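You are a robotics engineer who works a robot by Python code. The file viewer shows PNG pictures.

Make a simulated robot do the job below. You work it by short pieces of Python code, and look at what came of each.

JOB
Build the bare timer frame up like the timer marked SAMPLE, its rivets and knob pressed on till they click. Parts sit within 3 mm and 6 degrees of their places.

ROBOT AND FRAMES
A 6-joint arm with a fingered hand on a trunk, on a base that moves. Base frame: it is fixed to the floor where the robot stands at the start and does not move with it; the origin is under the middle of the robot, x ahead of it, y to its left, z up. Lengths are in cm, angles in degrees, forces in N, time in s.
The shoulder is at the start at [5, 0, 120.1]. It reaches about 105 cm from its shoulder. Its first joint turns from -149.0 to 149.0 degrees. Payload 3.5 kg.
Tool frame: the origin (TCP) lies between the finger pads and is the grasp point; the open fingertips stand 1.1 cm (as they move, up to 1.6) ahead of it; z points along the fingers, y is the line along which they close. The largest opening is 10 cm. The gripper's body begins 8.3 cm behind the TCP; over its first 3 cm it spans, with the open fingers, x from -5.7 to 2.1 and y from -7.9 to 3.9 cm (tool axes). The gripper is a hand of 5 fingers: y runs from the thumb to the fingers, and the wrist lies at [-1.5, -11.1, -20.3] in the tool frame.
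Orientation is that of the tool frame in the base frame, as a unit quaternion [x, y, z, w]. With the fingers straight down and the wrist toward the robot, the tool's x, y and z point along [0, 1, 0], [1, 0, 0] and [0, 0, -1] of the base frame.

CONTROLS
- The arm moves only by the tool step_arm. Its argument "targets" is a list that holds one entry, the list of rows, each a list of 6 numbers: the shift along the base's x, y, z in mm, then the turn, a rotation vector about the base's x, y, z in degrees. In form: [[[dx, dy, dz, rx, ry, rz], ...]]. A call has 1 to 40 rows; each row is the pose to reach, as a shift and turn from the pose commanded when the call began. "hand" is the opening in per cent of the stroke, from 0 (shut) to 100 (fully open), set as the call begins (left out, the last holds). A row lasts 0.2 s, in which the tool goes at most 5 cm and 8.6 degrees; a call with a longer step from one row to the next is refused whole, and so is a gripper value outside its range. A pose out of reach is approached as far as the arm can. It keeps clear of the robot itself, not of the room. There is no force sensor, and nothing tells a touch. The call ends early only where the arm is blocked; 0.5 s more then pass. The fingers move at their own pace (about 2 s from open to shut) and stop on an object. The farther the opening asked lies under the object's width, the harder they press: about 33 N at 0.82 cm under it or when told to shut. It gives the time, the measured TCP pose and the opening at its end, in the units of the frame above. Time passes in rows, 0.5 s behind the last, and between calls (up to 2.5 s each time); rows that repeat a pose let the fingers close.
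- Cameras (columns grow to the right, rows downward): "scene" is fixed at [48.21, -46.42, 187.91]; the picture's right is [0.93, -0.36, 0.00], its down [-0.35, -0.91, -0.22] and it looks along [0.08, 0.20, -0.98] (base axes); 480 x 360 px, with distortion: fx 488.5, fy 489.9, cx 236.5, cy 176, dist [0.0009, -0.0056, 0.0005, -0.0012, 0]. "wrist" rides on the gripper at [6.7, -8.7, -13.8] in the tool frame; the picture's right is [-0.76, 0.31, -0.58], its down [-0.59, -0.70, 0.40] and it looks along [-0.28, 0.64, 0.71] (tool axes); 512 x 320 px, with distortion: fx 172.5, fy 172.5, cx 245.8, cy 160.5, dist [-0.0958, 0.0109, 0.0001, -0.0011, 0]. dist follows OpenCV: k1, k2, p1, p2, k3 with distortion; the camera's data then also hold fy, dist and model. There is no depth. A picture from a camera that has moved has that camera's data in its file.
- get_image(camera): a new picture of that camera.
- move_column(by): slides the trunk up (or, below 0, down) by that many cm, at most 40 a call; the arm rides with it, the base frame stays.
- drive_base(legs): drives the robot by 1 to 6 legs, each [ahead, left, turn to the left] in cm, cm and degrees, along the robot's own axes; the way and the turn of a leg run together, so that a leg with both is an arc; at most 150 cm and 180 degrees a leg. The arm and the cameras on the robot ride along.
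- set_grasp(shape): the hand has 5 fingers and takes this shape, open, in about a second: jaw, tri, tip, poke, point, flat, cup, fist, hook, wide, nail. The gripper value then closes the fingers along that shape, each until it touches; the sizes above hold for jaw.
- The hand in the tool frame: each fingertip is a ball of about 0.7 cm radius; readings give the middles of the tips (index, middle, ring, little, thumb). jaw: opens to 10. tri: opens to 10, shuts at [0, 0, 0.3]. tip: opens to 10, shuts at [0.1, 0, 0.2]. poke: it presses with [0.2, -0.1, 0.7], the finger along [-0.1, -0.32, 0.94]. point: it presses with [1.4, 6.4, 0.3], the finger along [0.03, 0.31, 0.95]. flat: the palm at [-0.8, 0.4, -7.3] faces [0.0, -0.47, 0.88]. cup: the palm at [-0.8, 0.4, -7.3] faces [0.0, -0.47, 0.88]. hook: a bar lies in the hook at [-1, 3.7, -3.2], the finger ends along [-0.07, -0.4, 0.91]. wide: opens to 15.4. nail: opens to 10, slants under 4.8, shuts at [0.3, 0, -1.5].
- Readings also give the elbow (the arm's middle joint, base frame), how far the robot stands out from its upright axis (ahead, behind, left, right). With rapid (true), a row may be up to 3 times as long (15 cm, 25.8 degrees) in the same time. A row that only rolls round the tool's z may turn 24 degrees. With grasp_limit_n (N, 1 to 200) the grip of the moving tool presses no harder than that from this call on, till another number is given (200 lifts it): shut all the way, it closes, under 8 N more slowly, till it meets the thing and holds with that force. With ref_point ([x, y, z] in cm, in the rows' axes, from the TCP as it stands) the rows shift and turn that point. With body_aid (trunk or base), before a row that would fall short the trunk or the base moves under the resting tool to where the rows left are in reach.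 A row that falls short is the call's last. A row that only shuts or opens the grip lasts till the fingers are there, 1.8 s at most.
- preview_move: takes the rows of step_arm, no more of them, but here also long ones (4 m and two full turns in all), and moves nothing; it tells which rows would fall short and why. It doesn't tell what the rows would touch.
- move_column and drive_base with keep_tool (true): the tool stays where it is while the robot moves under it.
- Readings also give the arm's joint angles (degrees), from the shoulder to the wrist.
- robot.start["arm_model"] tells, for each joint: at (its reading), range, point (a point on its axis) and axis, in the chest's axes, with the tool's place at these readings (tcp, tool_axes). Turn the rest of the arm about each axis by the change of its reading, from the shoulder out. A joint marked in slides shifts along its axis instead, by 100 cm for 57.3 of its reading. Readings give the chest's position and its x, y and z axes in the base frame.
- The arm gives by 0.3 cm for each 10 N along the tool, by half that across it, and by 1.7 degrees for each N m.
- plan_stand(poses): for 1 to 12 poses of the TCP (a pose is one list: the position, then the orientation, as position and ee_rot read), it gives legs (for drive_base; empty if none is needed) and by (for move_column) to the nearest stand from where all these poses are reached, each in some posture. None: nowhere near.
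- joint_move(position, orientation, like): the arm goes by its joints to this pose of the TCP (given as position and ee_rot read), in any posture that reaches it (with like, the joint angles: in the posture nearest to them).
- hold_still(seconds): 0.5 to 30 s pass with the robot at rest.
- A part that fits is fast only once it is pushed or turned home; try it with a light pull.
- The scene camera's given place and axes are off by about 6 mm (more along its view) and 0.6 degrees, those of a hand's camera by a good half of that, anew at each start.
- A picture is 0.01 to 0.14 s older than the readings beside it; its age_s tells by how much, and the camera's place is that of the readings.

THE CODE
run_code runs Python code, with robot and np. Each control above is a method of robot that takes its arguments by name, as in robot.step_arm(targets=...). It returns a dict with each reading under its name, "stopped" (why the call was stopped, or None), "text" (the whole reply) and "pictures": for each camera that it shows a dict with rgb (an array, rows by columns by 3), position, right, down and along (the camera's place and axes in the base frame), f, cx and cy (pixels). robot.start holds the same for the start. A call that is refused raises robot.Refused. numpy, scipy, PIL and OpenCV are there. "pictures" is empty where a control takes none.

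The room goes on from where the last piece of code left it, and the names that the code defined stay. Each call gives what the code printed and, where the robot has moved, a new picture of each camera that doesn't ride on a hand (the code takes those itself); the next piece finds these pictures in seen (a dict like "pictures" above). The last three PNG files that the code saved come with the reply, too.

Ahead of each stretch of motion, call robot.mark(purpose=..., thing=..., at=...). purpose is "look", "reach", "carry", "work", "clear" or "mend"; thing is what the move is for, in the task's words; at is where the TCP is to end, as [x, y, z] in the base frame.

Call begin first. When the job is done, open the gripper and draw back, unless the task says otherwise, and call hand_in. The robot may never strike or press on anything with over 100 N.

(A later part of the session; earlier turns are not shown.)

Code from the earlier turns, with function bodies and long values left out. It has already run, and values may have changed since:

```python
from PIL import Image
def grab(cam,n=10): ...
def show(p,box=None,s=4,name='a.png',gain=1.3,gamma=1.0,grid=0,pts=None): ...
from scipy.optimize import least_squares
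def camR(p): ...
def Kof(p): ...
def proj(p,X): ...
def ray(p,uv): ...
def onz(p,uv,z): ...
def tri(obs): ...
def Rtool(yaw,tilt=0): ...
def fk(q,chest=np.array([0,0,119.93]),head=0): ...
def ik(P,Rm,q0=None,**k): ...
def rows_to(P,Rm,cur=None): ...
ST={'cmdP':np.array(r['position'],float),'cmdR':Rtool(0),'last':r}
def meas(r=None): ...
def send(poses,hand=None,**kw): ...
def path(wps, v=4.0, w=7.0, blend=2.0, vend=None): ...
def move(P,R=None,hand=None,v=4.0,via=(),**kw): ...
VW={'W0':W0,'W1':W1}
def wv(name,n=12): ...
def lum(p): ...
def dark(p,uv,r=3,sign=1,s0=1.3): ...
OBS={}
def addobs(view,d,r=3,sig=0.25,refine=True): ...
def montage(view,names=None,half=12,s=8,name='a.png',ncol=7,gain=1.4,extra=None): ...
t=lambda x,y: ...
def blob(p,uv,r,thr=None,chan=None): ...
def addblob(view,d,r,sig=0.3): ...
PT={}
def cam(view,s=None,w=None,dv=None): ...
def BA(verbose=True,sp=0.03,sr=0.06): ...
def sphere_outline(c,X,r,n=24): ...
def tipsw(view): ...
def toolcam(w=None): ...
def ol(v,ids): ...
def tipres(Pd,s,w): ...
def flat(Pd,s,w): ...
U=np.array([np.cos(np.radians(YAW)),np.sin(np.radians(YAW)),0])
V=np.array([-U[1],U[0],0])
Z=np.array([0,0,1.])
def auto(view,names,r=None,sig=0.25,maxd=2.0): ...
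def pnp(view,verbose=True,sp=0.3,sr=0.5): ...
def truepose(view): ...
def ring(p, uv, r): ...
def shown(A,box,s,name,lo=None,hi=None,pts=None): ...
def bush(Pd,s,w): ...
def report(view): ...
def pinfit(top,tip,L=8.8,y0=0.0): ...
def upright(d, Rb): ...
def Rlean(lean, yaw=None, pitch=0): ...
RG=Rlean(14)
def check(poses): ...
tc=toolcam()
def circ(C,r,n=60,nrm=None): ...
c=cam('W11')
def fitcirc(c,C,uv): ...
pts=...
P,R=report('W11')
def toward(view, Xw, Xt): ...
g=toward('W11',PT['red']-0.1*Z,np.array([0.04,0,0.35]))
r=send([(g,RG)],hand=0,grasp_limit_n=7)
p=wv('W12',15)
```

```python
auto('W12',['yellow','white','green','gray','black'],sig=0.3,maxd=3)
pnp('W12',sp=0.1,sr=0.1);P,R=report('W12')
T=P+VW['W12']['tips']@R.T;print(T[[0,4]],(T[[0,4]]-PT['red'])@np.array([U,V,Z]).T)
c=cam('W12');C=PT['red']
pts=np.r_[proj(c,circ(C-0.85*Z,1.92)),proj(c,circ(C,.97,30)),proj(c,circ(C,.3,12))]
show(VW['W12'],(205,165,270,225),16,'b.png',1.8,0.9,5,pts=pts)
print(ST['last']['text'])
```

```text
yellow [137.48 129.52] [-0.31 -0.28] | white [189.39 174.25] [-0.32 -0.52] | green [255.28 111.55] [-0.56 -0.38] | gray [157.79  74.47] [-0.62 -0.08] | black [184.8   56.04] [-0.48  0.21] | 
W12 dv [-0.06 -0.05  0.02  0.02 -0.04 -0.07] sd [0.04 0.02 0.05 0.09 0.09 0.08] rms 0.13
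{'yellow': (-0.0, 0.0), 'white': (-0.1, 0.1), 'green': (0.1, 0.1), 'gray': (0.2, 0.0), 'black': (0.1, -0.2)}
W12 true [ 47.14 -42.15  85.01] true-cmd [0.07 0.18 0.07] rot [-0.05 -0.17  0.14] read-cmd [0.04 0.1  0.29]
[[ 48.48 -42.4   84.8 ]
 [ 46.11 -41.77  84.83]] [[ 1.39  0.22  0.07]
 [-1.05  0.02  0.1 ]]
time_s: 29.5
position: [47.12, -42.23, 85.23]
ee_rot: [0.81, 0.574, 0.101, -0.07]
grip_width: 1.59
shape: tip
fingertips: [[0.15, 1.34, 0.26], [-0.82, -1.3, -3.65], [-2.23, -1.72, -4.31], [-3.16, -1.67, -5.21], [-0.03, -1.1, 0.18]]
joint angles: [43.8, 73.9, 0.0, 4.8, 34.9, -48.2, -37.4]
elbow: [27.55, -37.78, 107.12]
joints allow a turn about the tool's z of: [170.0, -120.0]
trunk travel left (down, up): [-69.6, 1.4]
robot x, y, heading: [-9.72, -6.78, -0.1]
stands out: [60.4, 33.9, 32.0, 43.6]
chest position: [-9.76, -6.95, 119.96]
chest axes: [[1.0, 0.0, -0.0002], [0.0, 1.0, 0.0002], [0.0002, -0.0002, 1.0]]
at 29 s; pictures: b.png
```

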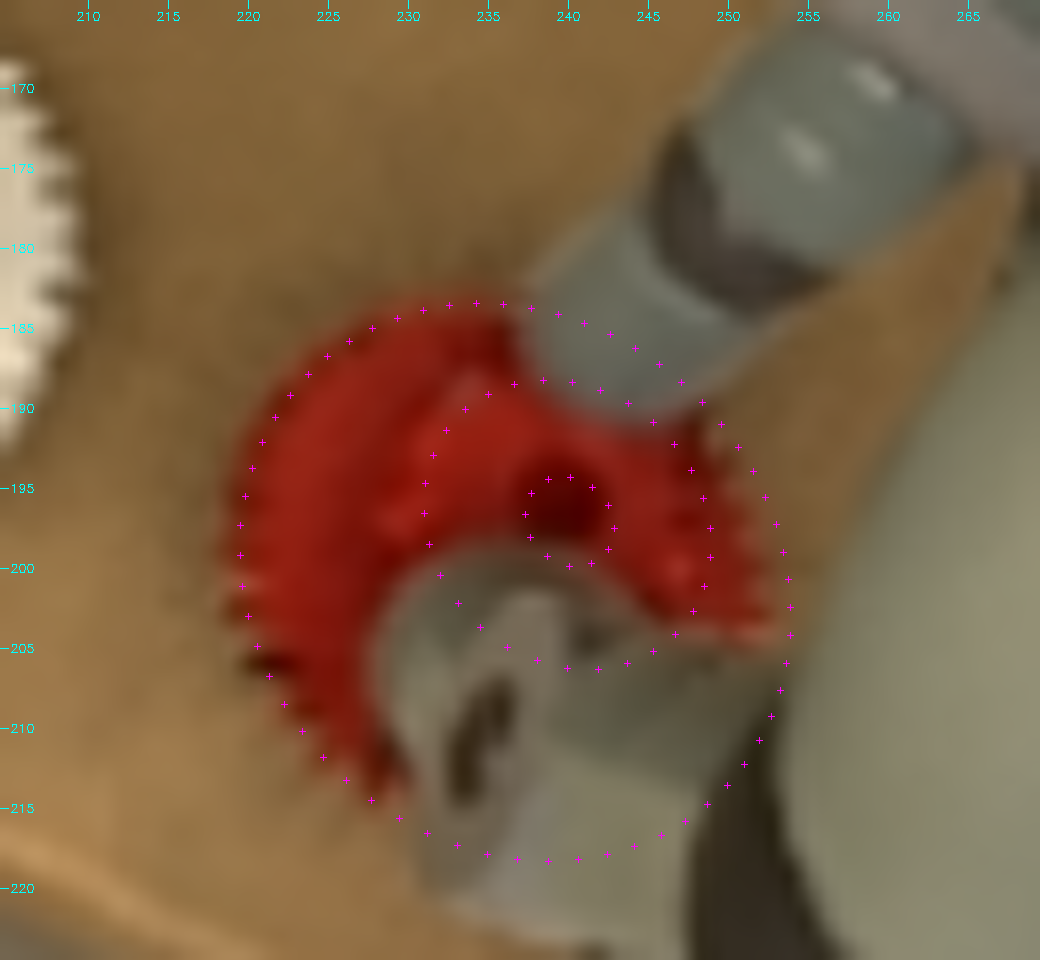

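```python
robot.mark(purpose='carry',thing='red gear',at=[64.6,-5.0,87.2])
P=ST['cmdP']
r=send([(P+h*Z,RG) for h in (0.4,1.2,2.0)]);print(r['fingertips'])
p=wv('W13',15)
auto('W13',['yellow','white','green','gray','black'],sig=0.3,maxd=3);pnp('W13',sp=0.1,sr=0.1);P,R=report('W13')
show(p,(205,165,270,225),16,'b.png',1.8,0.9,5,pts=pts)
```

```text
t 30.6 pos [ 47.09 -42.35  86.92] err [ 0.01 -0.02 -0.02] rot [ 0.06 -0.17  0.13] w 0.01 stopped None
[[0.2, 0.54, 0.11], [-0.79, -1.33, -3.48], [-2.4, -1.69, -4.09], [-3.27, -1.61, -4.92], [0.18, -0.77, 0.3]]
yellow [139.14 140.57] [-0.93 -0.5 ] | white [187.1  182.07] [-1.17 -0.48] | green [250.05 120.01] [-0.81 -0.61] | gray [157.49  85.57] [-1.11 -0.57] | black [183.16  66.42] [-1.02 -0.53] | 
W13 dv [-0.03 -0.12 -0.02 -0.01  0.02 -0.08] sd [0.04 0.02 0.05 0.09 0.09 0.08] rms 0.12
{'yellow': (-0.2, -0.0), 'white': (0.0, -0.0), 'green': (0.1, 0.1), 'gray': (0.2, 0.1), 'black': (0.2, 0.0)}
W13 true [ 47.09 -42.25  86.88] true-cmd [ 0.01  0.08 -0.06] rot [-0.07 -0.23  0.08] read-cmd [ 0.01 -0.02 -0.02]
at 31 s; pictures: scene, b.png
```

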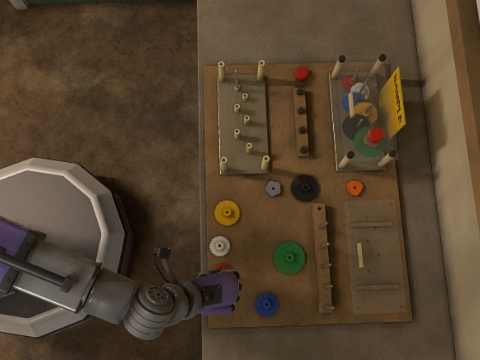

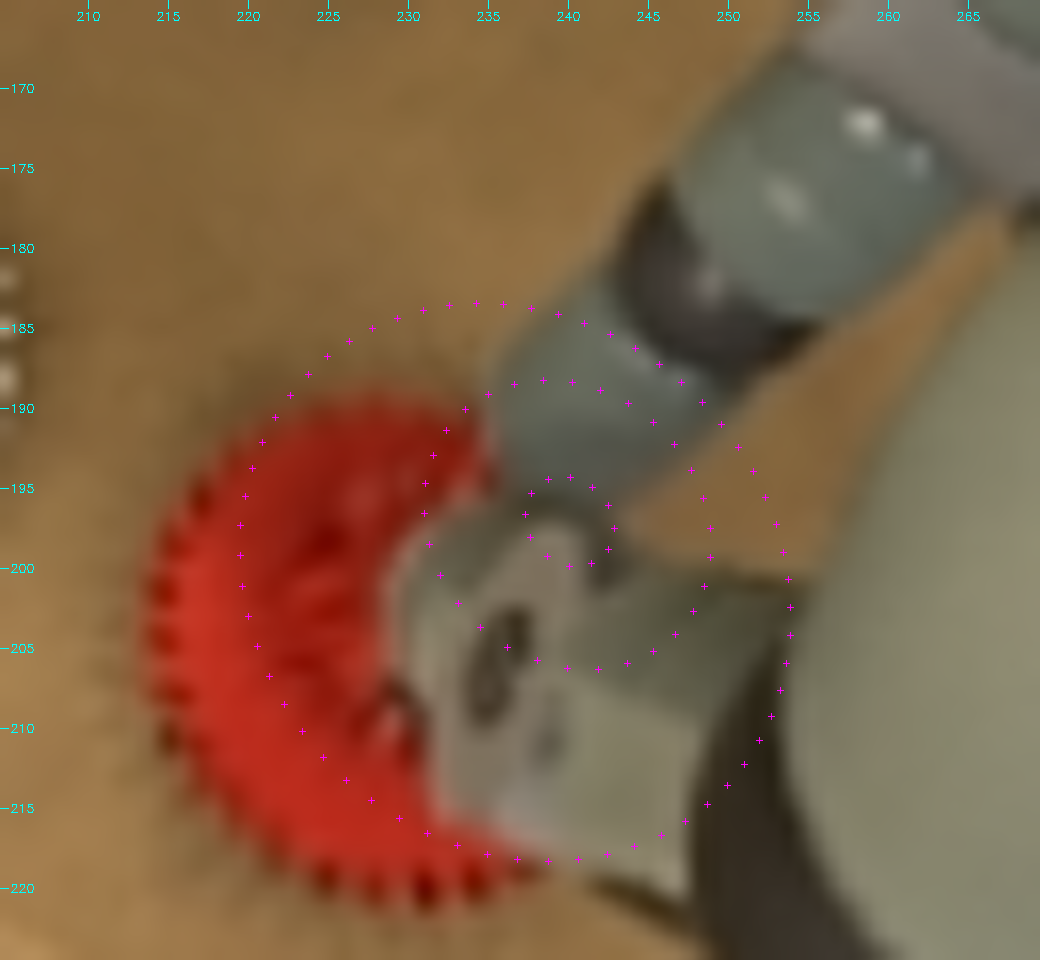

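```python
robot.mark(purpose='mend',thing='red gear',at=[47.1,-42.3,84.6])
P=ST['cmdP']
r=send([(P-h*Z,RG) for h in (0.1,0.3,0.7,1.1)],hand=30);print(r['fingertips'])
p=wv('W14',15)
auto('W14',['yellow','white','green','gray','black'],sig=0.3,maxd=3);pnp('W14',sp=0.1,sr=0.1);P,R=report('W14')
c=cam('W14');q=dark(p,proj(c,PT['red']+0.12*U)[0],4,s0=2);C=onz(c,[q],PT['red'][2])[0];print(C,PT['red'])
pts=np.r_[proj(c,circ(C-0.85*Z,1.92)),proj(c,circ(C,.97,30)),proj(c,circ(C,.3,12))]
show(p,(205,165,270,225),16,'b.png',1.8,0.9,5,pts=pts)
```

```text
t 31.8 pos [ 47.08 -42.21  85.95] err [0.   0.12 0.11] rot [ 0.07 -0.17  0.04] w 2.6 stopped None
[[-0.05, 2.13, 0.36], [-0.92, -1.17, -3.28], [-2.25, -1.74, -4.09], [-3.27, -1.61, -4.92], [0.0, -2.3, 0.33]]
yellow [141.12 133.19] [-2.18  0.47] | white [190.76 175.71] [-2.33  0.78] | green [253.95 114.37] [-1.31  0.32] | gray [159.57  78.93] [-2.03  0.19] | black [185.49  60.31] [-1.35  0.29] | 
W14 dv [ 0.1  -0.2   0.05 -0.01 -0.02 -0.03] sd [0.04 0.02 0.05 0.09 0.09 0.08] rms 0.14
{'yellow': (-0.1, 0.1), 'white': (0.1, -0.1), 'green': (-0.0, -0.1), 'gray': (0.3, 0.1), 'black': (-0.1, -0.1)}
W14 true [ 46.96 -42.12  85.9 ] true-cmd [-0.12  0.21  0.06] rot [ 0.07 -0.11  0.12] read-cmd [0.   0.12 0.11]
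[ 47.2  -42.1   84.73] [ 47.09 -42.14  84.73]
at 32 s; pictures: scene, b.png
```

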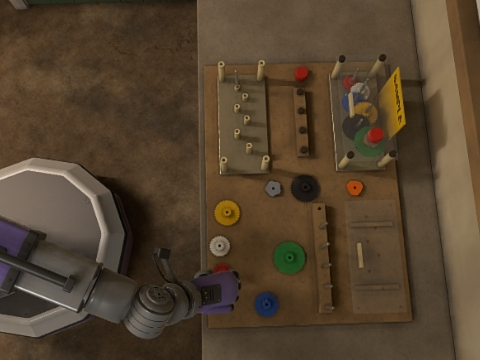

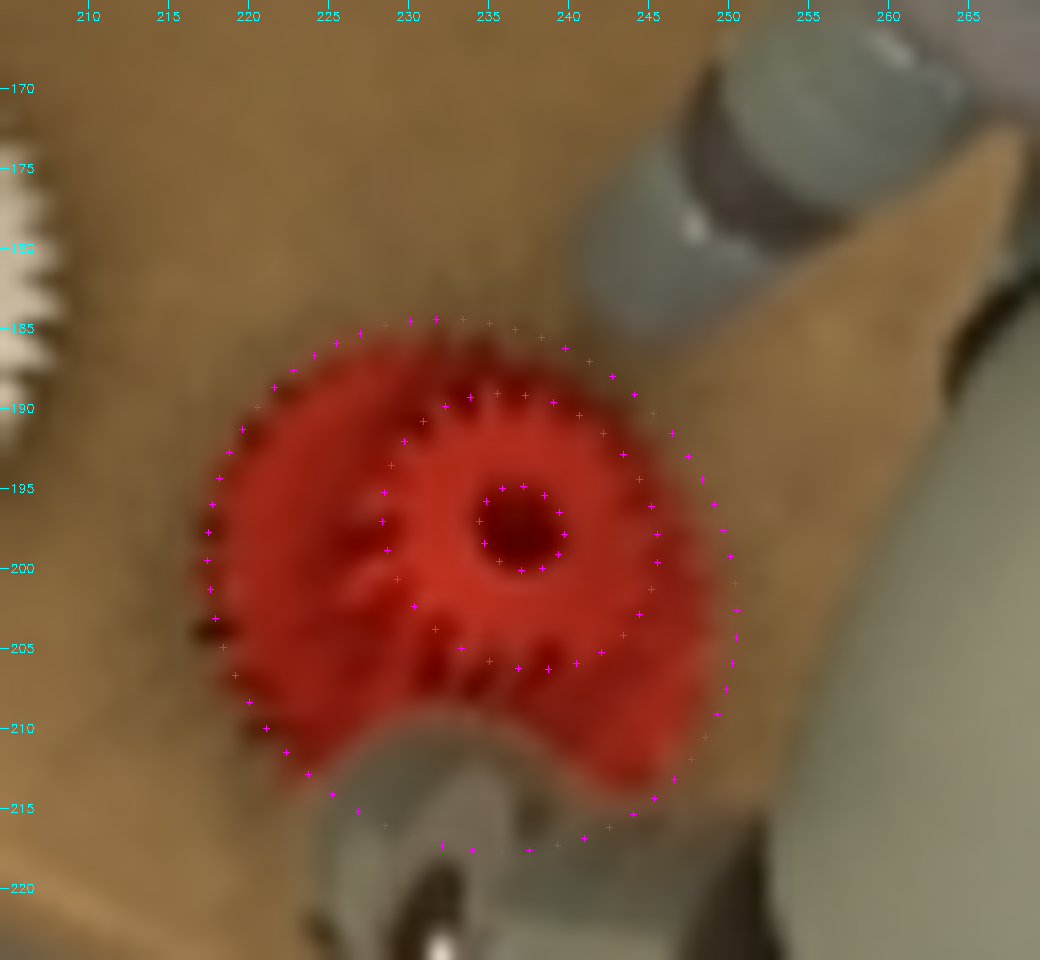

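```python
Cred=C.copy()
g=toward('W14',np.array([C[0],C[1],84.47]),np.array([0.06,0.03,0.3]))
robot.mark(purpose='reach',thing='red gear',at=list(g))
move(g,RG,v=0.8,hand=24)
r=send([(g,RG)],hand=0,grasp_limit_n=10);print(r['fingertips'])
p=wv('W15',15)
auto('W15',['yellow','white','green','gray','black'],sig=0.3,maxd=3);pnp('W15',sp=0.1,sr=0.1);P,R=report('W15')
T=P+p['tips']@R.T;print((T[[0,4]]-C)@np.array([U,V,Z]).T)
c=cam('W15')
pts=np.r_[proj(c,circ(C-0.85*Z,1.8)),proj(c,circ(C,.97,30)),proj(c,circ(C,.3,12))]
show(p,(205,165,270,225),16,'b.png',1.8,0.9,5,pts=pts)
```

```text
t 32.7 pos [ 47.25 -42.33  84.67] err [-0.    0.1  -0.02] rot [ 0.06 -0.17  0.13] w 2.32 stopped None
t 33.6 pos [ 47.23 -42.32  84.68] err [-0.02  0.11 -0.01] rot [ 0.07 -0.17  0.04] w 1.98 stopped None
[[0.04, 1.67, 0.26], [-0.93, -1.2, -3.28], [-2.25, -1.74, -4.09], [-3.39, -1.58, -4.97], [0.08, -1.31, 0.22]]
yellow [134.45 126.23] [0.93 1.11] | white [186.95 171.4 ] [0.78 1.02] | green [254.31 109.03] [0.53 0.62] | gray [155.77  71.6 ] [0.49 0.67] | black [183.25  53.41] [0.6 0.8] | 
W15 dv [ 0.06  0.1   0.05  0.02 -0.    0.01] sd [0.04 0.02 0.05 0.09 0.09 0.07] rms 0.09
{'yellow': (-0.1, -0.1), 'white': (0.1, -0.0), 'green': (-0.1, 0.1), 'gray': (0.1, 0.1), 'black': (-0.1, -0.1)}
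W15 true [ 47.18 -42.29  84.72] true-cmd [-0.07  0.14  0.03] rot [-0.05 -0.14  0.14] read-cmd [-0.02  0.11 -0.01]
[[ 1.71 -0.08 -0.25]
 [-1.27 -0.05 -0.21]]
at 34 s; pictures: scene, b.png
```

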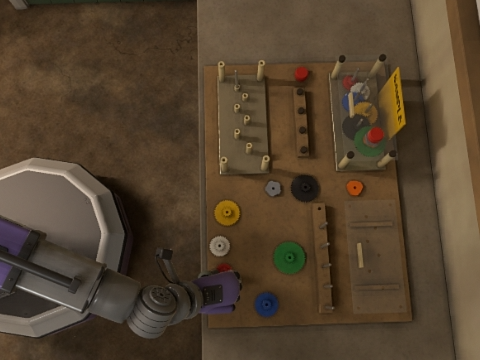

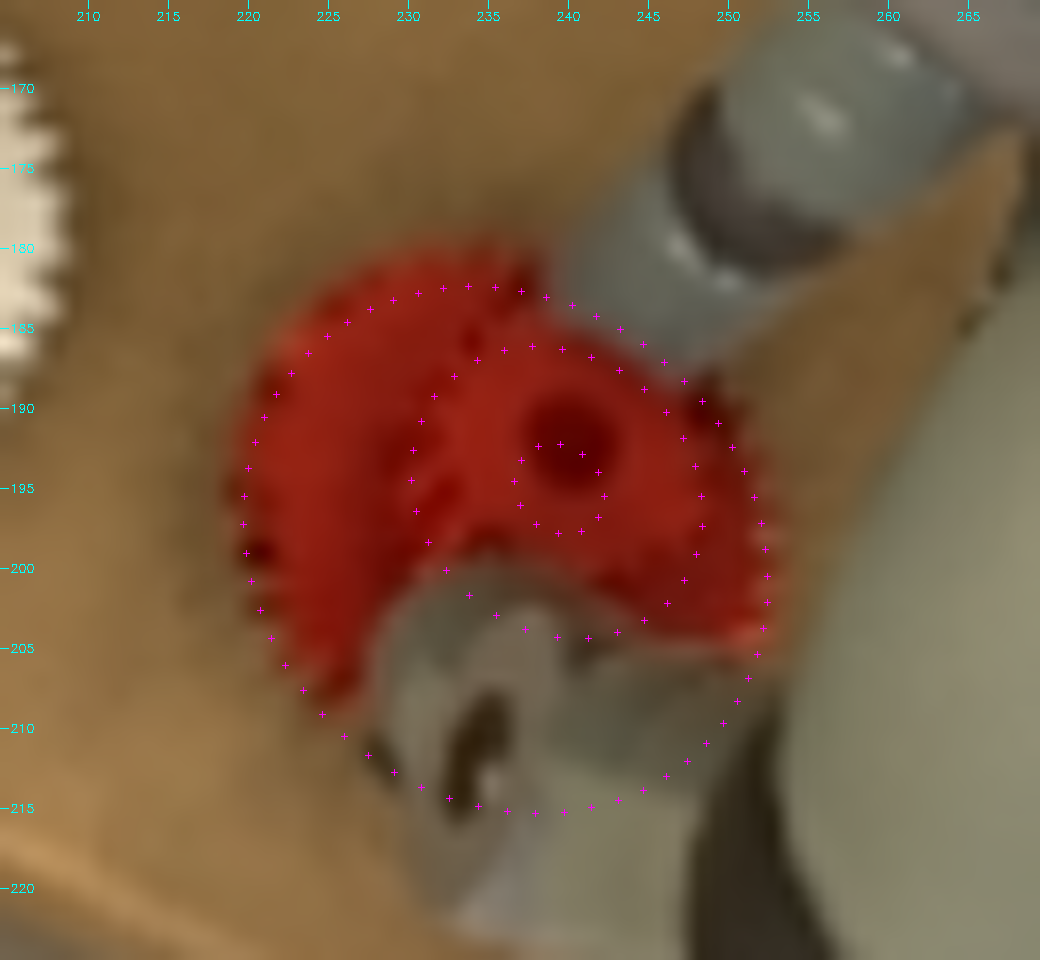

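```python
robot.mark(purpose='carry',thing='red gear',at=[64.6,-5.0,87.2])
P=ST['cmdP']
r=send([(P+h*Z,RG) for h in (0.3,1.0,1.8)]);print(r['fingertips'])
p=wv('W16',15)
auto('W16',['yellow','white','green','gray','black'],sig=0.3,maxd=3);pnp('W16',sp=0.1,sr=0.1);P,R=report('W16')
show(p,(205,165,270,225),16,'b.png',1.8,0.9,5,pts=pts)
```

```text
t 34.6 pos [ 47.35 -42.45  86.45] err [ 0.1  -0.02 -0.04] rot [-0.1  -0.15  0.12] w 1.89 stopped None
[[0.11, 1.36, 0.32], [-0.76, -1.55, -4.63], [-2.39, -1.92, -5.23], [-3.13, -1.64, -6.24], [-0.01, -1.16, 0.2]]
yellow [135.71 137.35] [0.41 0.73] | white [184.72 179.99] [0.42 0.67] | green [249.82 117.46] [0.25 0.21] | gray [155.48  82.12] [0.05 0.29] | black [181.89  63.12] [0.11 0.38] | 
W16 dv [ 0.05  0.05  0.02  0.02  0.01 -0.04] sd [0.04 0.02 0.05 0.09 0.09 0.08] rms 0.09
{'yellow': (-0.1, -0.1), 'white': (-0.0, -0.0), 'green': (-0.0, 0.1), 'gray': (0.1, 0.1), 'black': (0.0, -0.1)}
W16 true [ 47.26 -42.36  86.39] true-cmd [ 0.01  0.07 -0.1 ] rot [-0.09 -0.18  0.16] read-cmd [ 0.1  -0.02 -0.04]
at 35 s; pictures: scene, b.png
```

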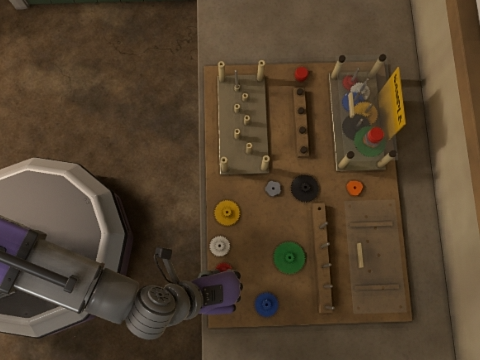

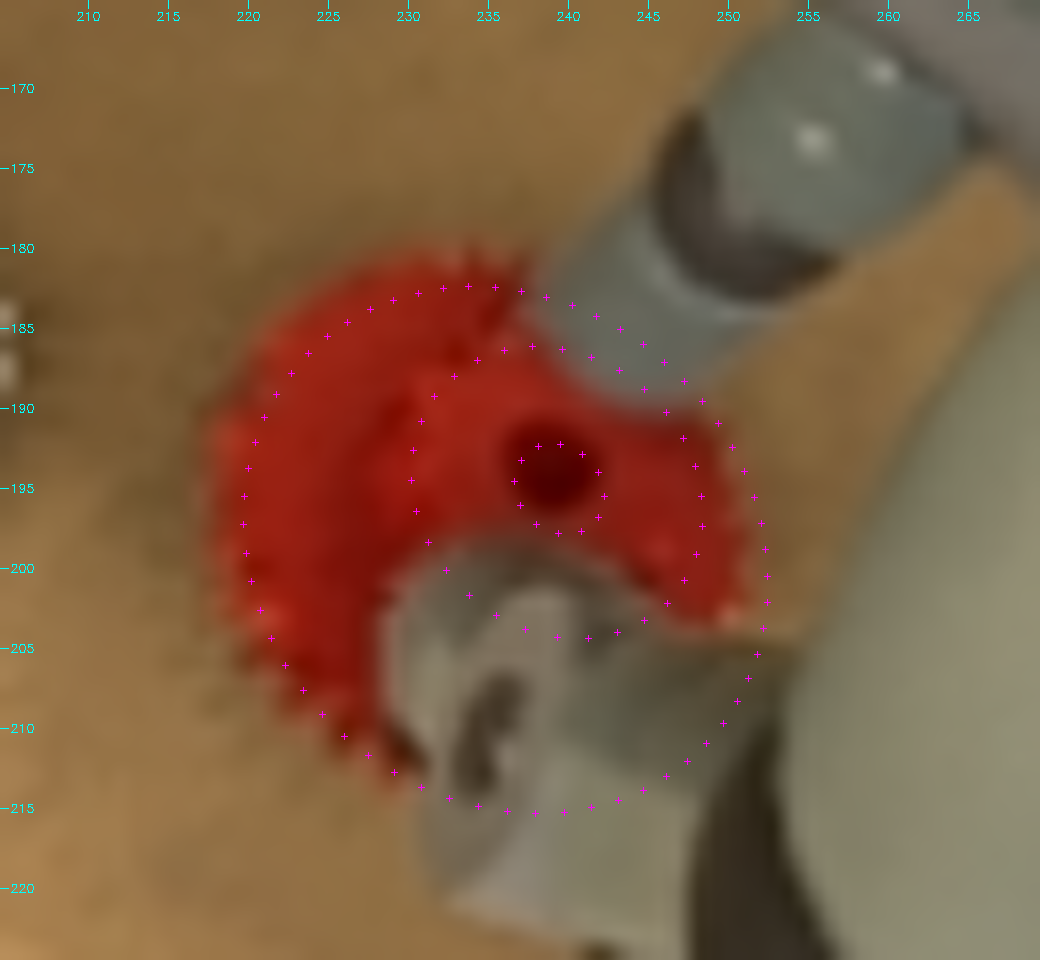

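```python
p2=grab('wrist',20)
print(dark(VW['W16'],(239,194),4,s0=2),dark(p2,(239,194),4,s0=2))
def colmap(im,col):
    r,g,b=[im[...,i].astype(float) for i in range(3)];s=r+g+b+8
    return {'red':(r-1.9*g)/s*3+0.0,'orange':(r-1.7*g)/s*3,'yellow':(0.5*(r+g)-3*b)/s*2,'green':(g-r)/s*3,'blue':(b-r)/s*3}[col]
M=colmap(p2['rgb'],'red')
shown(M,(205,165,270,225),16,'a.png')
```

```text
[239.07 194.33] [239.07 194.32]
at 35 s; pictures: a.png
```

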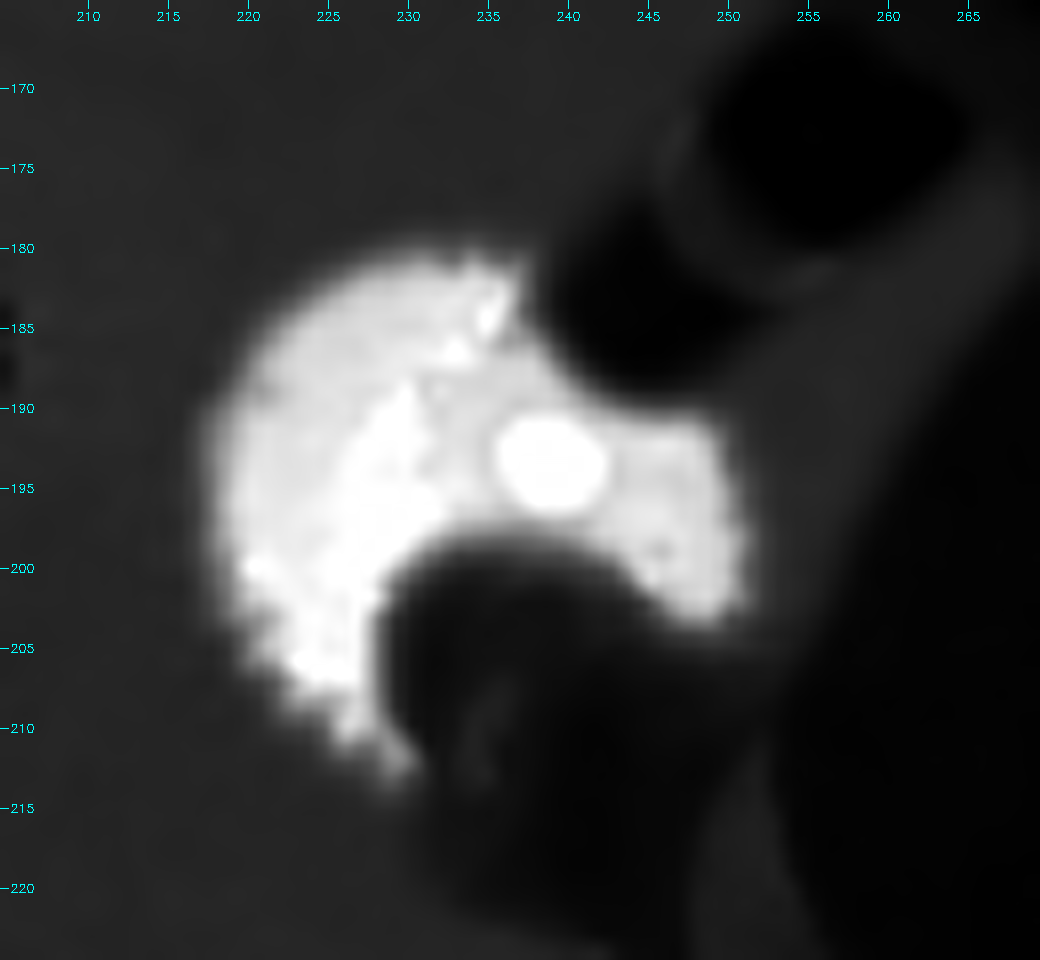

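```python
def hole_in_tool(uv,y=0.1):
    d=ray(tc,uv)[0];s=(y-tc['position'][1])/d[1];return tc['position']+s*d
print(hole_in_tool((239.0,193.5),0.1),hole_in_tool((240,192.2),0.18))
pin1=np.array([64.59,-4.92,93.05])
tgt=pin1+np.array([0,0,1.3+3.0])-RG@np.array([0.15,0.1,0.15])
P=ST['cmdP']
move(tgt,RG,via=[P+4*Z,np.array([52,-30,96.5]),tgt+np.array([-1.5,-5,0.3])],v=3.5)
print(ST['last']['fingertips'])
p=wv('W17',20);c=cam('W17')
show(p,None,3,'a.png',1.3,0.9,0,pts=proj(c,list(PT.values())))
show(p,(185,165,265,230),16,'b.png',1.5,0.9,5,pts=np.r_[proj(c,[pin1,PT['b1']])])
S=grab('scene',20);show(S,(215,40,270,105),18,'c.png',1.6,0.9,5,pts=proj(cam('S0'),[pin1]))
```

```text
[0.28 0.1  0.07] [ 0.31  0.18 -0.11]
t 38.8 pos [64.41 -4.77 97.53] err [-0.03  0.29  0.07] rot [ 0.   -0.07  0.04] w 1.87 stopped None
[[0.11, 1.36, 0.32], [-0.84, -1.57, -4.98], [-2.41, -2.05, -5.55], [-3.16, -1.71, -6.32], [-0.01, -1.16, 0.2]]
at 39 s; pictures: scene, a.png, b.png, c.png
```

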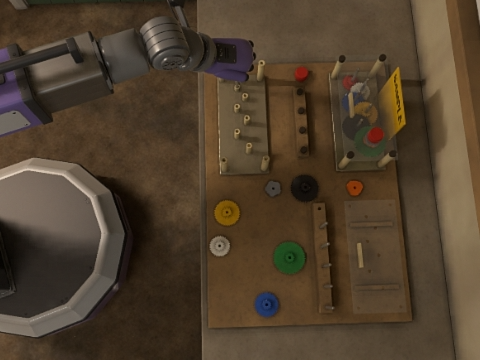

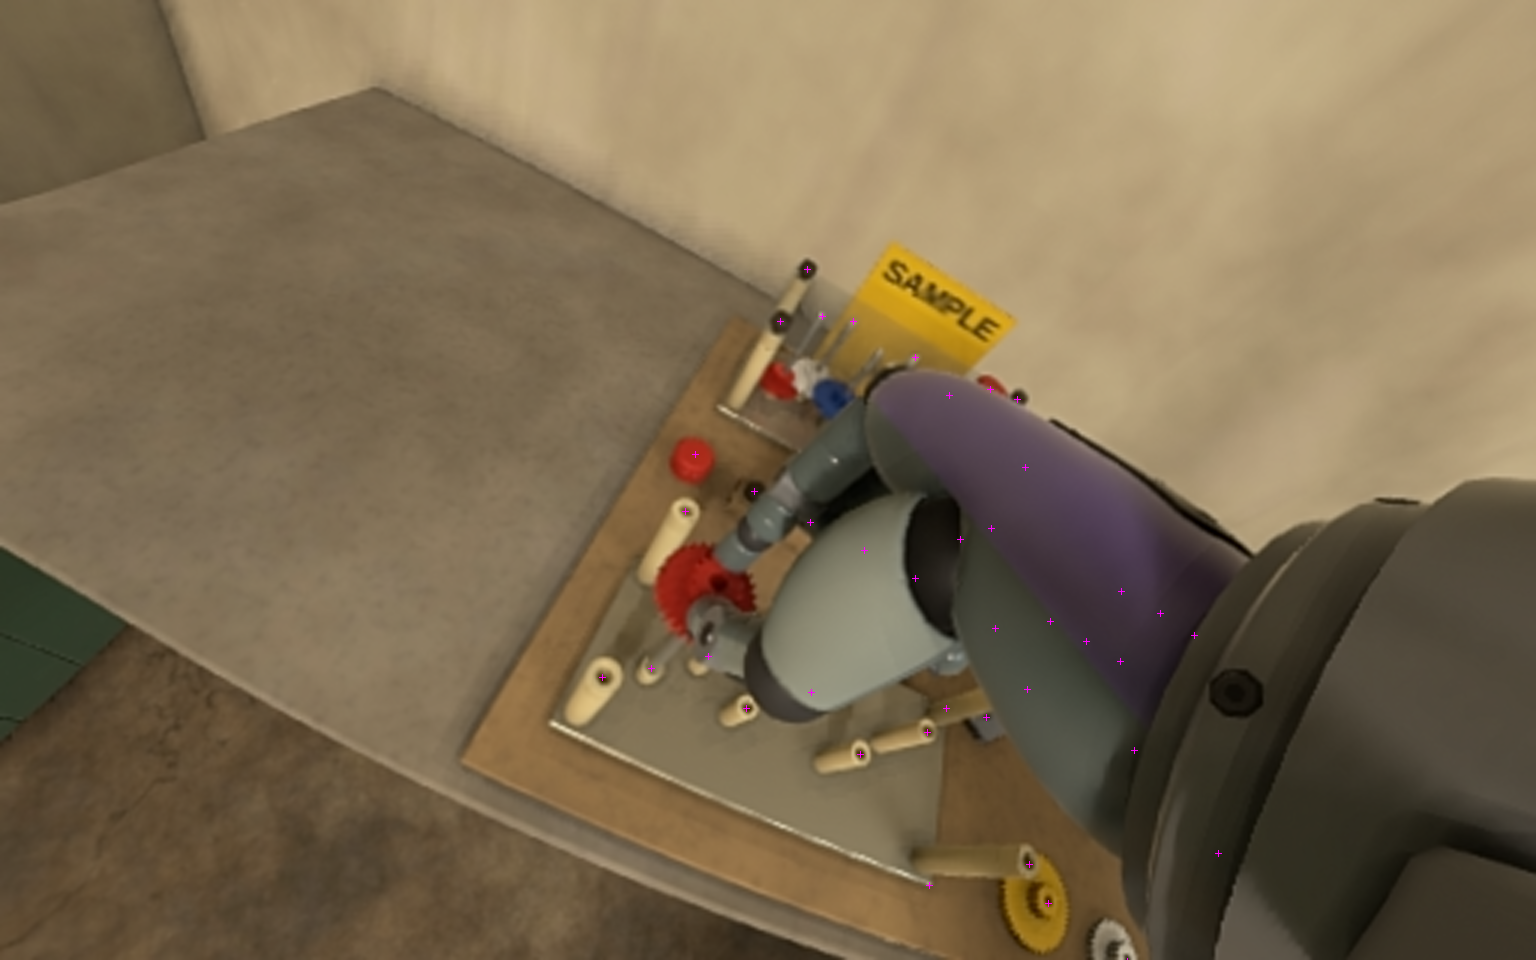

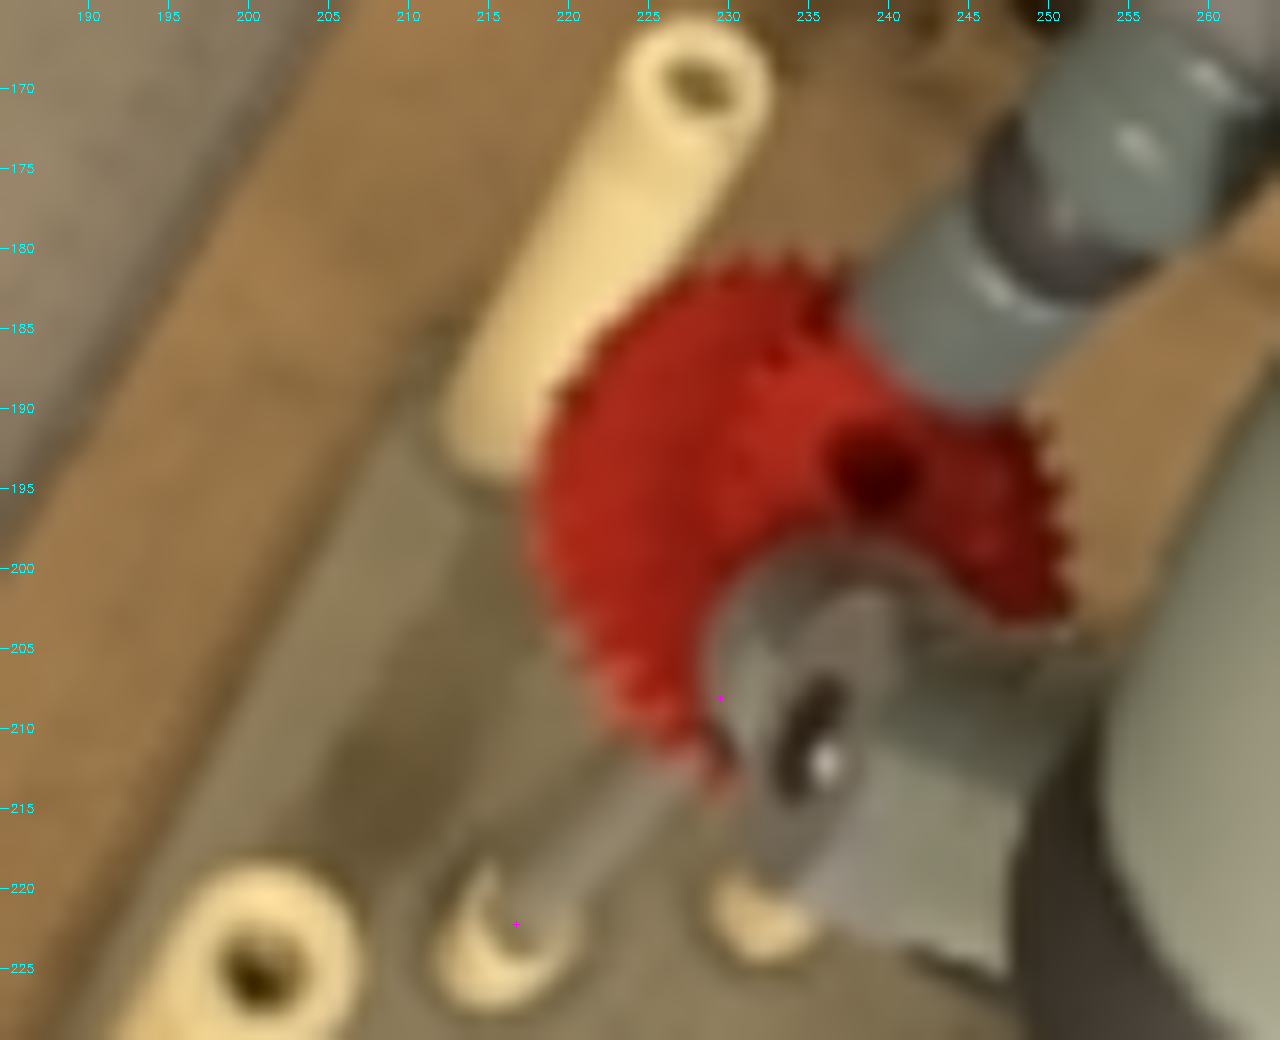

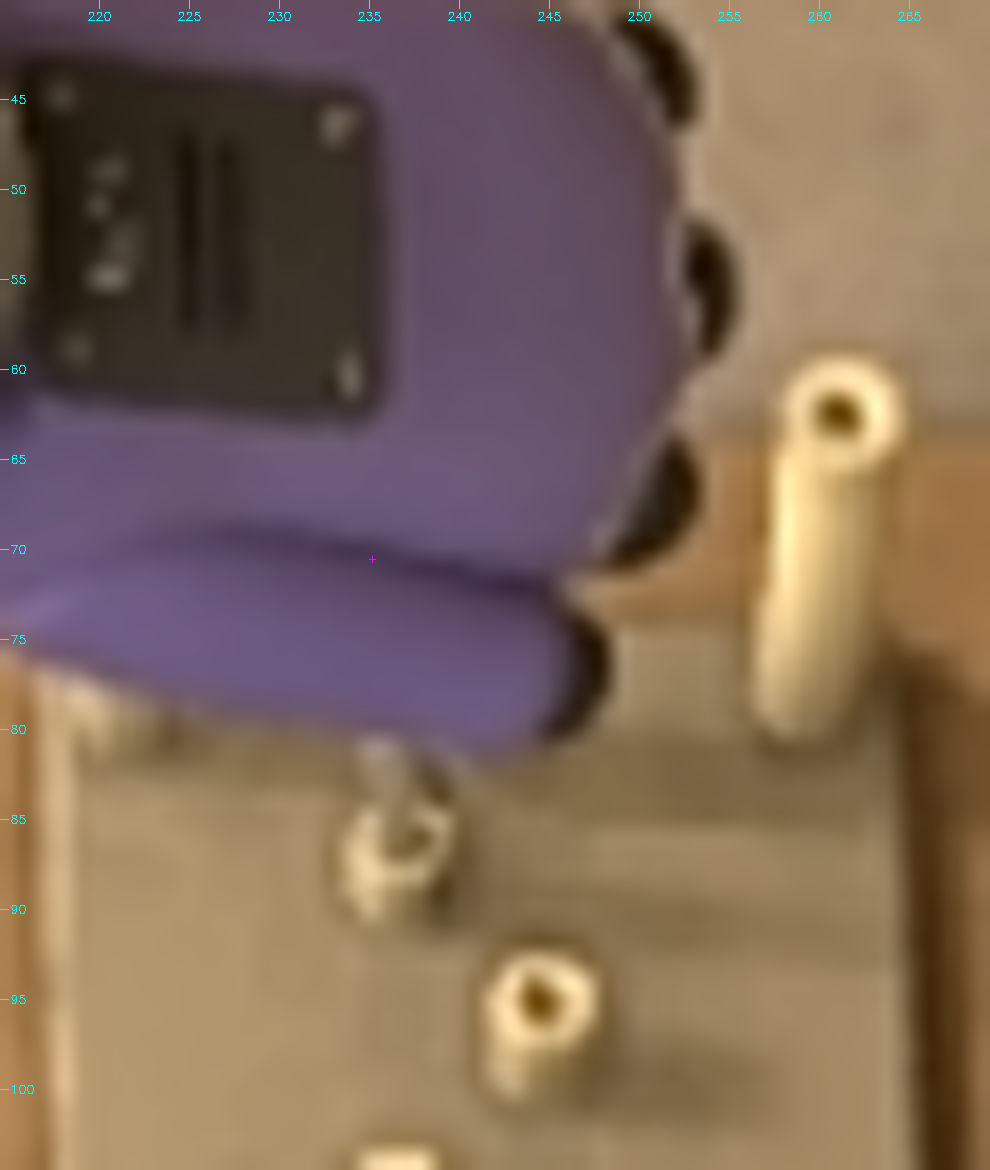

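```python
from scipy.ndimage import map_coordinates
from scipy.spatial import ConvexHull
def edges(M,cen,rad,angs,span=4,level=None):
    out=[]
    for a in np.radians(angs):
        d=np.array([np.cos(a),np.sin(a)]);r0=rad(a) if callable(rad) else rad
        s=np.arange(r0-span,r0+span,0.1);v=map_coordinates(M,[cen[1]+s*d[1],cen[0]+s*d[0]],order=1)
        lv=0.5*(v[:8].mean()+v[-8:].mean()) if level is None else level
        sg=np.sign(v[:8].mean()-lv);k=np.sum((v-lv)*sg>0)
        out.append(cen+(s[0]+0.1*k)*d)
    return np.array(out)
def hull_dist(pts,q):
    H=ConvexHull(pts).equations;return (q@H[:,:2].T+H[:,2]).max(1)
def gear_sil(c,top,ax,r,h0=0.85,h1=1.3):
    return np.r_[proj(c,circ(top+h0*ax,r,72,ax)),proj(c,circ(top+h1*ax,r,72,ax))]
def hull_rad(pts,cen):
    H=ConvexHull(pts).equations
    def f(a):
        d=np.array([np.cos(a),np.sin(a)]);den=H[:,:2]@d;m=den>1e-6;return (-(H[m,:2]@cen+H[m,2])/den[m]).min()
    return f
def chroma(im,ref):
    im=im.astype(float);n=im/(np.linalg.norm(im,axis=2,keepdims=True)+6);ref=np.array(ref,float);return n@(ref/np.linalg.norm(ref))
def gearfit(view,M,hole,r,angs,y=0.1,ax0=None,fit_r=False,name='b.png',ysig=0.05,h0=0.85,h1=1.3):
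    ax0=VW[view]['cmd'][1].T@(-Z) if ax0 is None else ax0
    x=np.r_[hole_in_tool(hole,y),ax0[0]/ax0[2],ax0[1]/ax0[2],r]
    A=lambda x:np.array([x[3],x[4],1])/np.linalg.norm([x[3],x[4],1])
    for it in range(2):
        s=gear_sil(tc,x[:3],A(x),x[5],h0,h1);cen=s.mean(0);E=edges(M,cen,hull_rad(s,cen),angs,span=3)
        def f(x): return np.r_[hull_dist(gear_sil(tc,x[:3],A(x),x[5],h0,h1),E)/0.7,(proj(tc,x[:3])[0]-hole)/0.15,(x[1]-y)/ysig,(x[5]-r)/(0.3 if fit_r else 0.015)]
        rr=least_squares(f,x,loss='soft_l1');x=rr.x
    ax=A(x);w=VW[view]['cmd'][1]@ax
    print('top',x[:3],'bottom',x[:3]+h1*ax,'r',x[5].round(2),'tilt u,v',np.degrees([w@U,w@V]),'rms',np.sqrt(np.mean((rr.fun[:len(E)]*.7)**2)).round(2))
    s=gear_sil(tc,x[:3],ax,x[5],h0,h1);cen=s.mean(0);h=int(np.ptp(s,axis=0).max()/2+10)
    box=(int(cen[0])-h,int(cen[1])-h,int(cen[0])+h,int(cen[1])+h);sc=max(4,int(400/h))
    a=show(VW[view],box,sc,name,1.6,0.9,5,pts=np.r_[s[ConvexHull(s).vertices],proj(tc,circ(x[:3],.3,12,ax))]);b=shown(M,box,sc,name,pts=E)
    Image.fromarray(np.hstack([a,b])).save(name)
    return x[:3],ax,x[5]
P,R=truepose('W14');ct=R.T@(Cred-P);print(ct)
M=colmap(VW['W14']['rgb'],'red')
_=gearfit('W14',M,proj(tc,ct)[0],1.75,np.arange(135,410,5),y=ct[1],fit_r=True,name='a.png')
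M=colmap(VW['W17']['rgb'],'red')
ang=np.r_[np.arange(115,275,5),np.arange(-20,18,5)]
top,ax,_r=gearfit('W17',M,(239.0,193.6),_[2],ang,y=0.12)
auto('W17',['pFL','pFR','b3','b5','b6','pNL','yellow'],sig=0.3,maxd=3);addobs('W17',dict(pFL=(201,225)),refine=False,sig=0.2);pnp('W17',sp=0.1,sr=0.1);P,R=report('W17')
print(onz(cam('S0'),[(235.0,70.6)],92.96),PT['b1'])
```

```text
[-0.19  0.22  1.16]
top [-0.19  0.23  1.15] bottom [-0.44  0.15  2.42] r 1.81 tilt u,v [-3.43  2.64] rms 0.35
top [0.21 0.18 0.2 ] bottom [-0.02  0.16  1.48] r 1.79 tilt u,v [-0.48  4.12] rms 0.28
pFL [200.24 225.34] [0.51 0.16] | pFR [228.1  170.12] [ 0.25 -0.09] | b3 [248.4  235.64] [ 0.36 -0.14] | b5 [286.36 251.17] [ 0.05 -0.31] | b6 [308.77 243.61] [ 0.13 -0.33] | pNL [342.57 287.7 ] [-0.21 -0.75] | yellow [349.06 300.6 ] [-0.02 -0.86] | 
W17 dv [-0.06  0.08  0.06 -0.01  0.01 -0.05] sd [0.02 0.02 0.05 0.09 0.09 0.07] rms 0.12
{'pFL': (-0.1, 0.0), 'pFR': (0.1, 0.0), 'b3': (-0.1, -0.2), 'b5': (0.1, -0.1), 'b6': (-0.1, -0.1), 'pNL': (0.1, 0.1), 'yellow': (-0.1, 0.2)}
W17 true [64.39 -4.69 97.46] true-cmd [-0.05  0.37  0.01] rot [-0.14 -0.17  0.14] read-cmd [-0.03  0.29  0.07]
[[64.57 -4.87 92.96]] [64.8  -5.22 85.46]
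at 39 s; pictures: a.png, b.png
```

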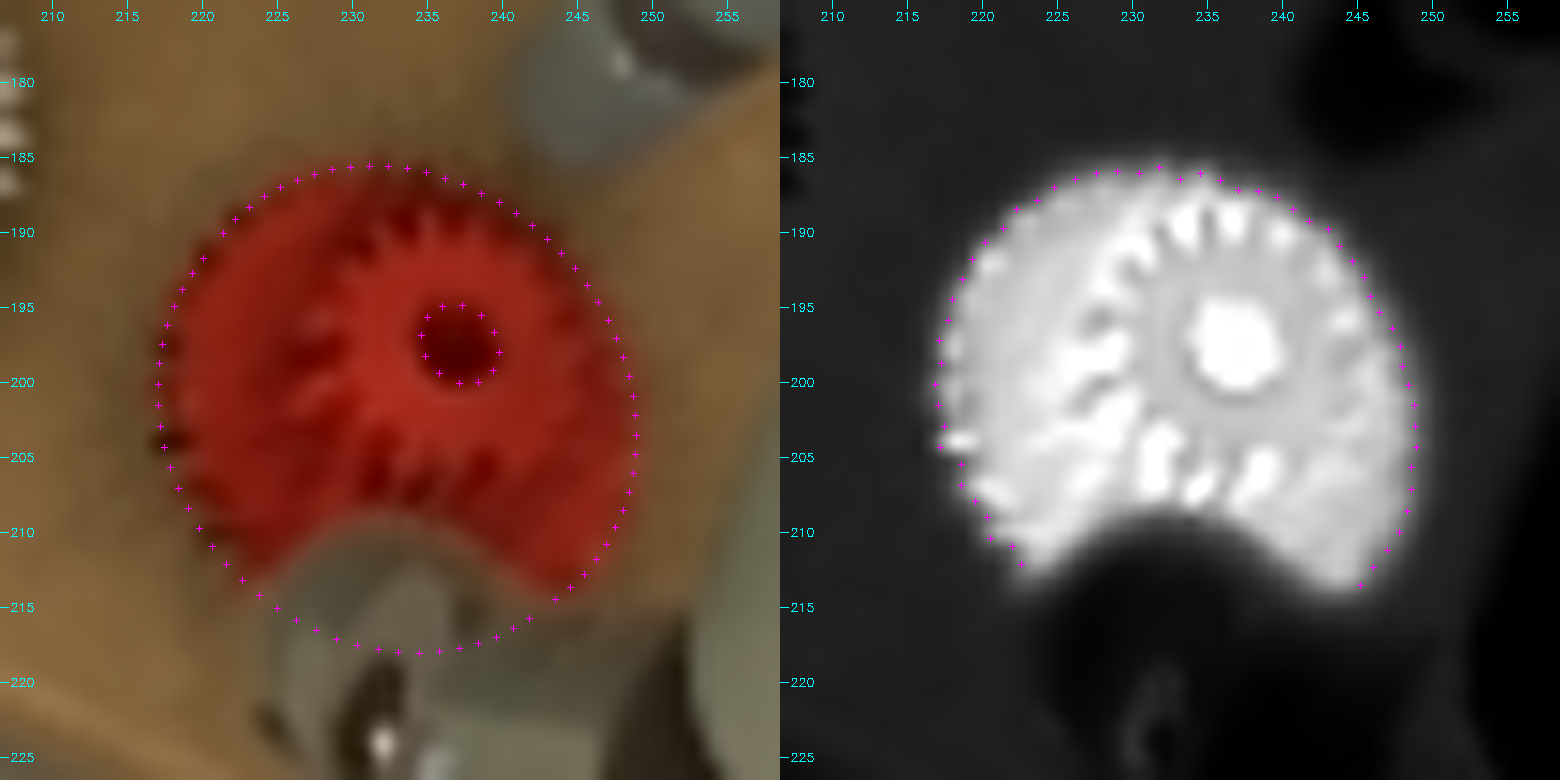

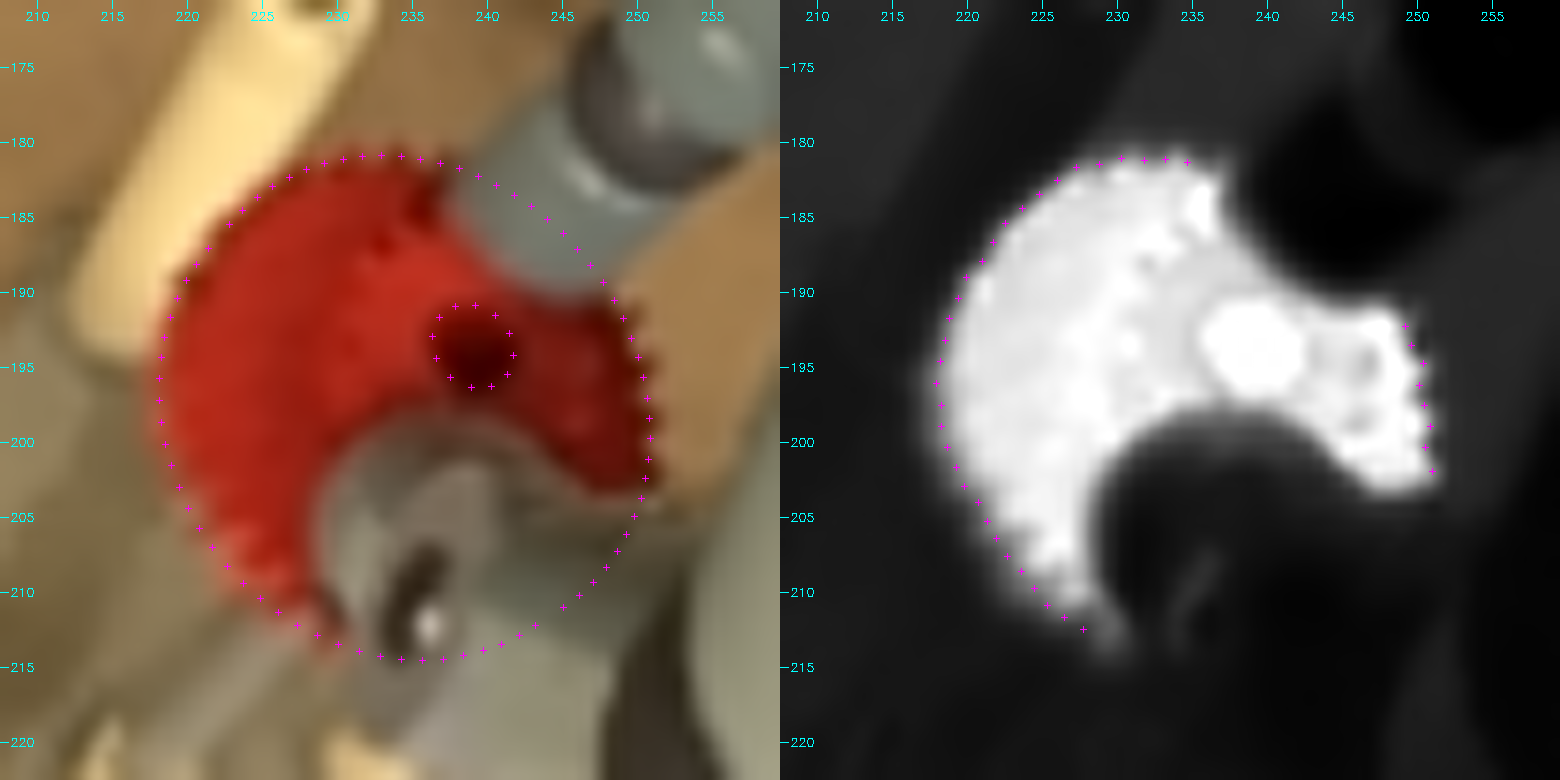

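```python
H0,H1=0.97,1.43
_=gearfit('W14',colmap(VW['W14']['rgb'],'red'),proj(tc,ct)[0],1.8,np.arange(135,410,5),y=ct[1],fit_r=True,name='a.png',h0=H0,h1=H1)
top,ax,_r=gearfit('W17',M,(239.0,193.6),_[2],ang,y=0.12,h0=H0,h1=H1,name='a.png')
bot=top+H1*ax
pin1=np.array([64.58,-4.89,93.05])
g=toward('W17',pin1+0.45*Z,bot)+np.array([0,0.08,0])
move(g,RG,v=1.5)
def fix(view,names,manual={},n=15,maxd=3):
    p=wv(view,n);c=cam(view)
    for nme in names:
        uv=proj(c,PT[nme])[0]
        if not(5<uv[0]<506 and 5<uv[1]<314): continue
        dist=np.linalg.norm(PT[nme]-c['position'])
        try:
            if nme[0]=='p' or (nme[0]=='b' and nme[1].isdigit()):
                q=blob(p,uv,max(2.6,172*0.5/dist))
            elif nme[0] in 'rs' and nme!='red': q=blob(p,uv,172*0.85/dist)
            else:
                rr=int(np.clip(round(172*0.45/dist),2,5));q=dark(p,uv,rr,s0=rr/2.3)
        except Exception as ex: continue
        if np.linalg.norm(q-uv)<maxd: OBS[(view,nme)]=(q,0.3 if nme[0] not in 'rs' else 0.6)
    pnp(view,sp=0.1,sr=0.1);return report(view)
P,R=fix('W18',['pFL','pFR','b3','b5','b6','pNL','yellow','sFL','sFR'])
print('hole-pin',P+R@bot-pin1)
c=cam('W18');show(VW['W18'],(185,150,275,235),14,'b.png',1.5,0.9,5,pts=np.r_[proj(c,[pin1,PT['b1'],PT['pFL'],PT['pFR']])])
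```

```text
top [-0.19  0.23  1.15] bottom [-0.5   0.21  2.55] r 1.81 tilt u,v [-0.86  1.68] rms 0.43
top [0.21 0.17 0.2 ] bottom [-0.05  0.26  1.6 ] r 1.78 tilt u,v [3.31 3.36] rms 0.31
t 40.0 pos [64.15 -5.3  95.04] err [-0.12  0.1  -0.02] rot [-0.1  -0.15  0.12] w 1.91 stopped None
W18 dv [-0.01  0.02 -0.06  0.05  0.03 -0.05] sd [0.02 0.02 0.04 0.09 0.09 0.07] rms 0.55
{'pFL': (-0.1, -0.4), 'pFR': (0.2, 0.2), 'b3': (1.0, 1.9), 'b5': (-0.2, -0.2), 'b6': (-0.3, -0.2), 'pNL': (0.1, 0.1), 'yellow': (-0.2, 0.2), 'sFL': (-0.4, -0.1), 'sFR': (-0.2, -0.2)}
W18 true [64.11 -5.26 95.07] true-cmd [-0.16  0.14  0.01] rot [-0.08 -0.22  0.11] read-cmd [-0.12  0.1  -0.02]
hole-pin [-0.11 -0.15  0.46]
at 40 s; pictures: scene, a.png, b.png
```

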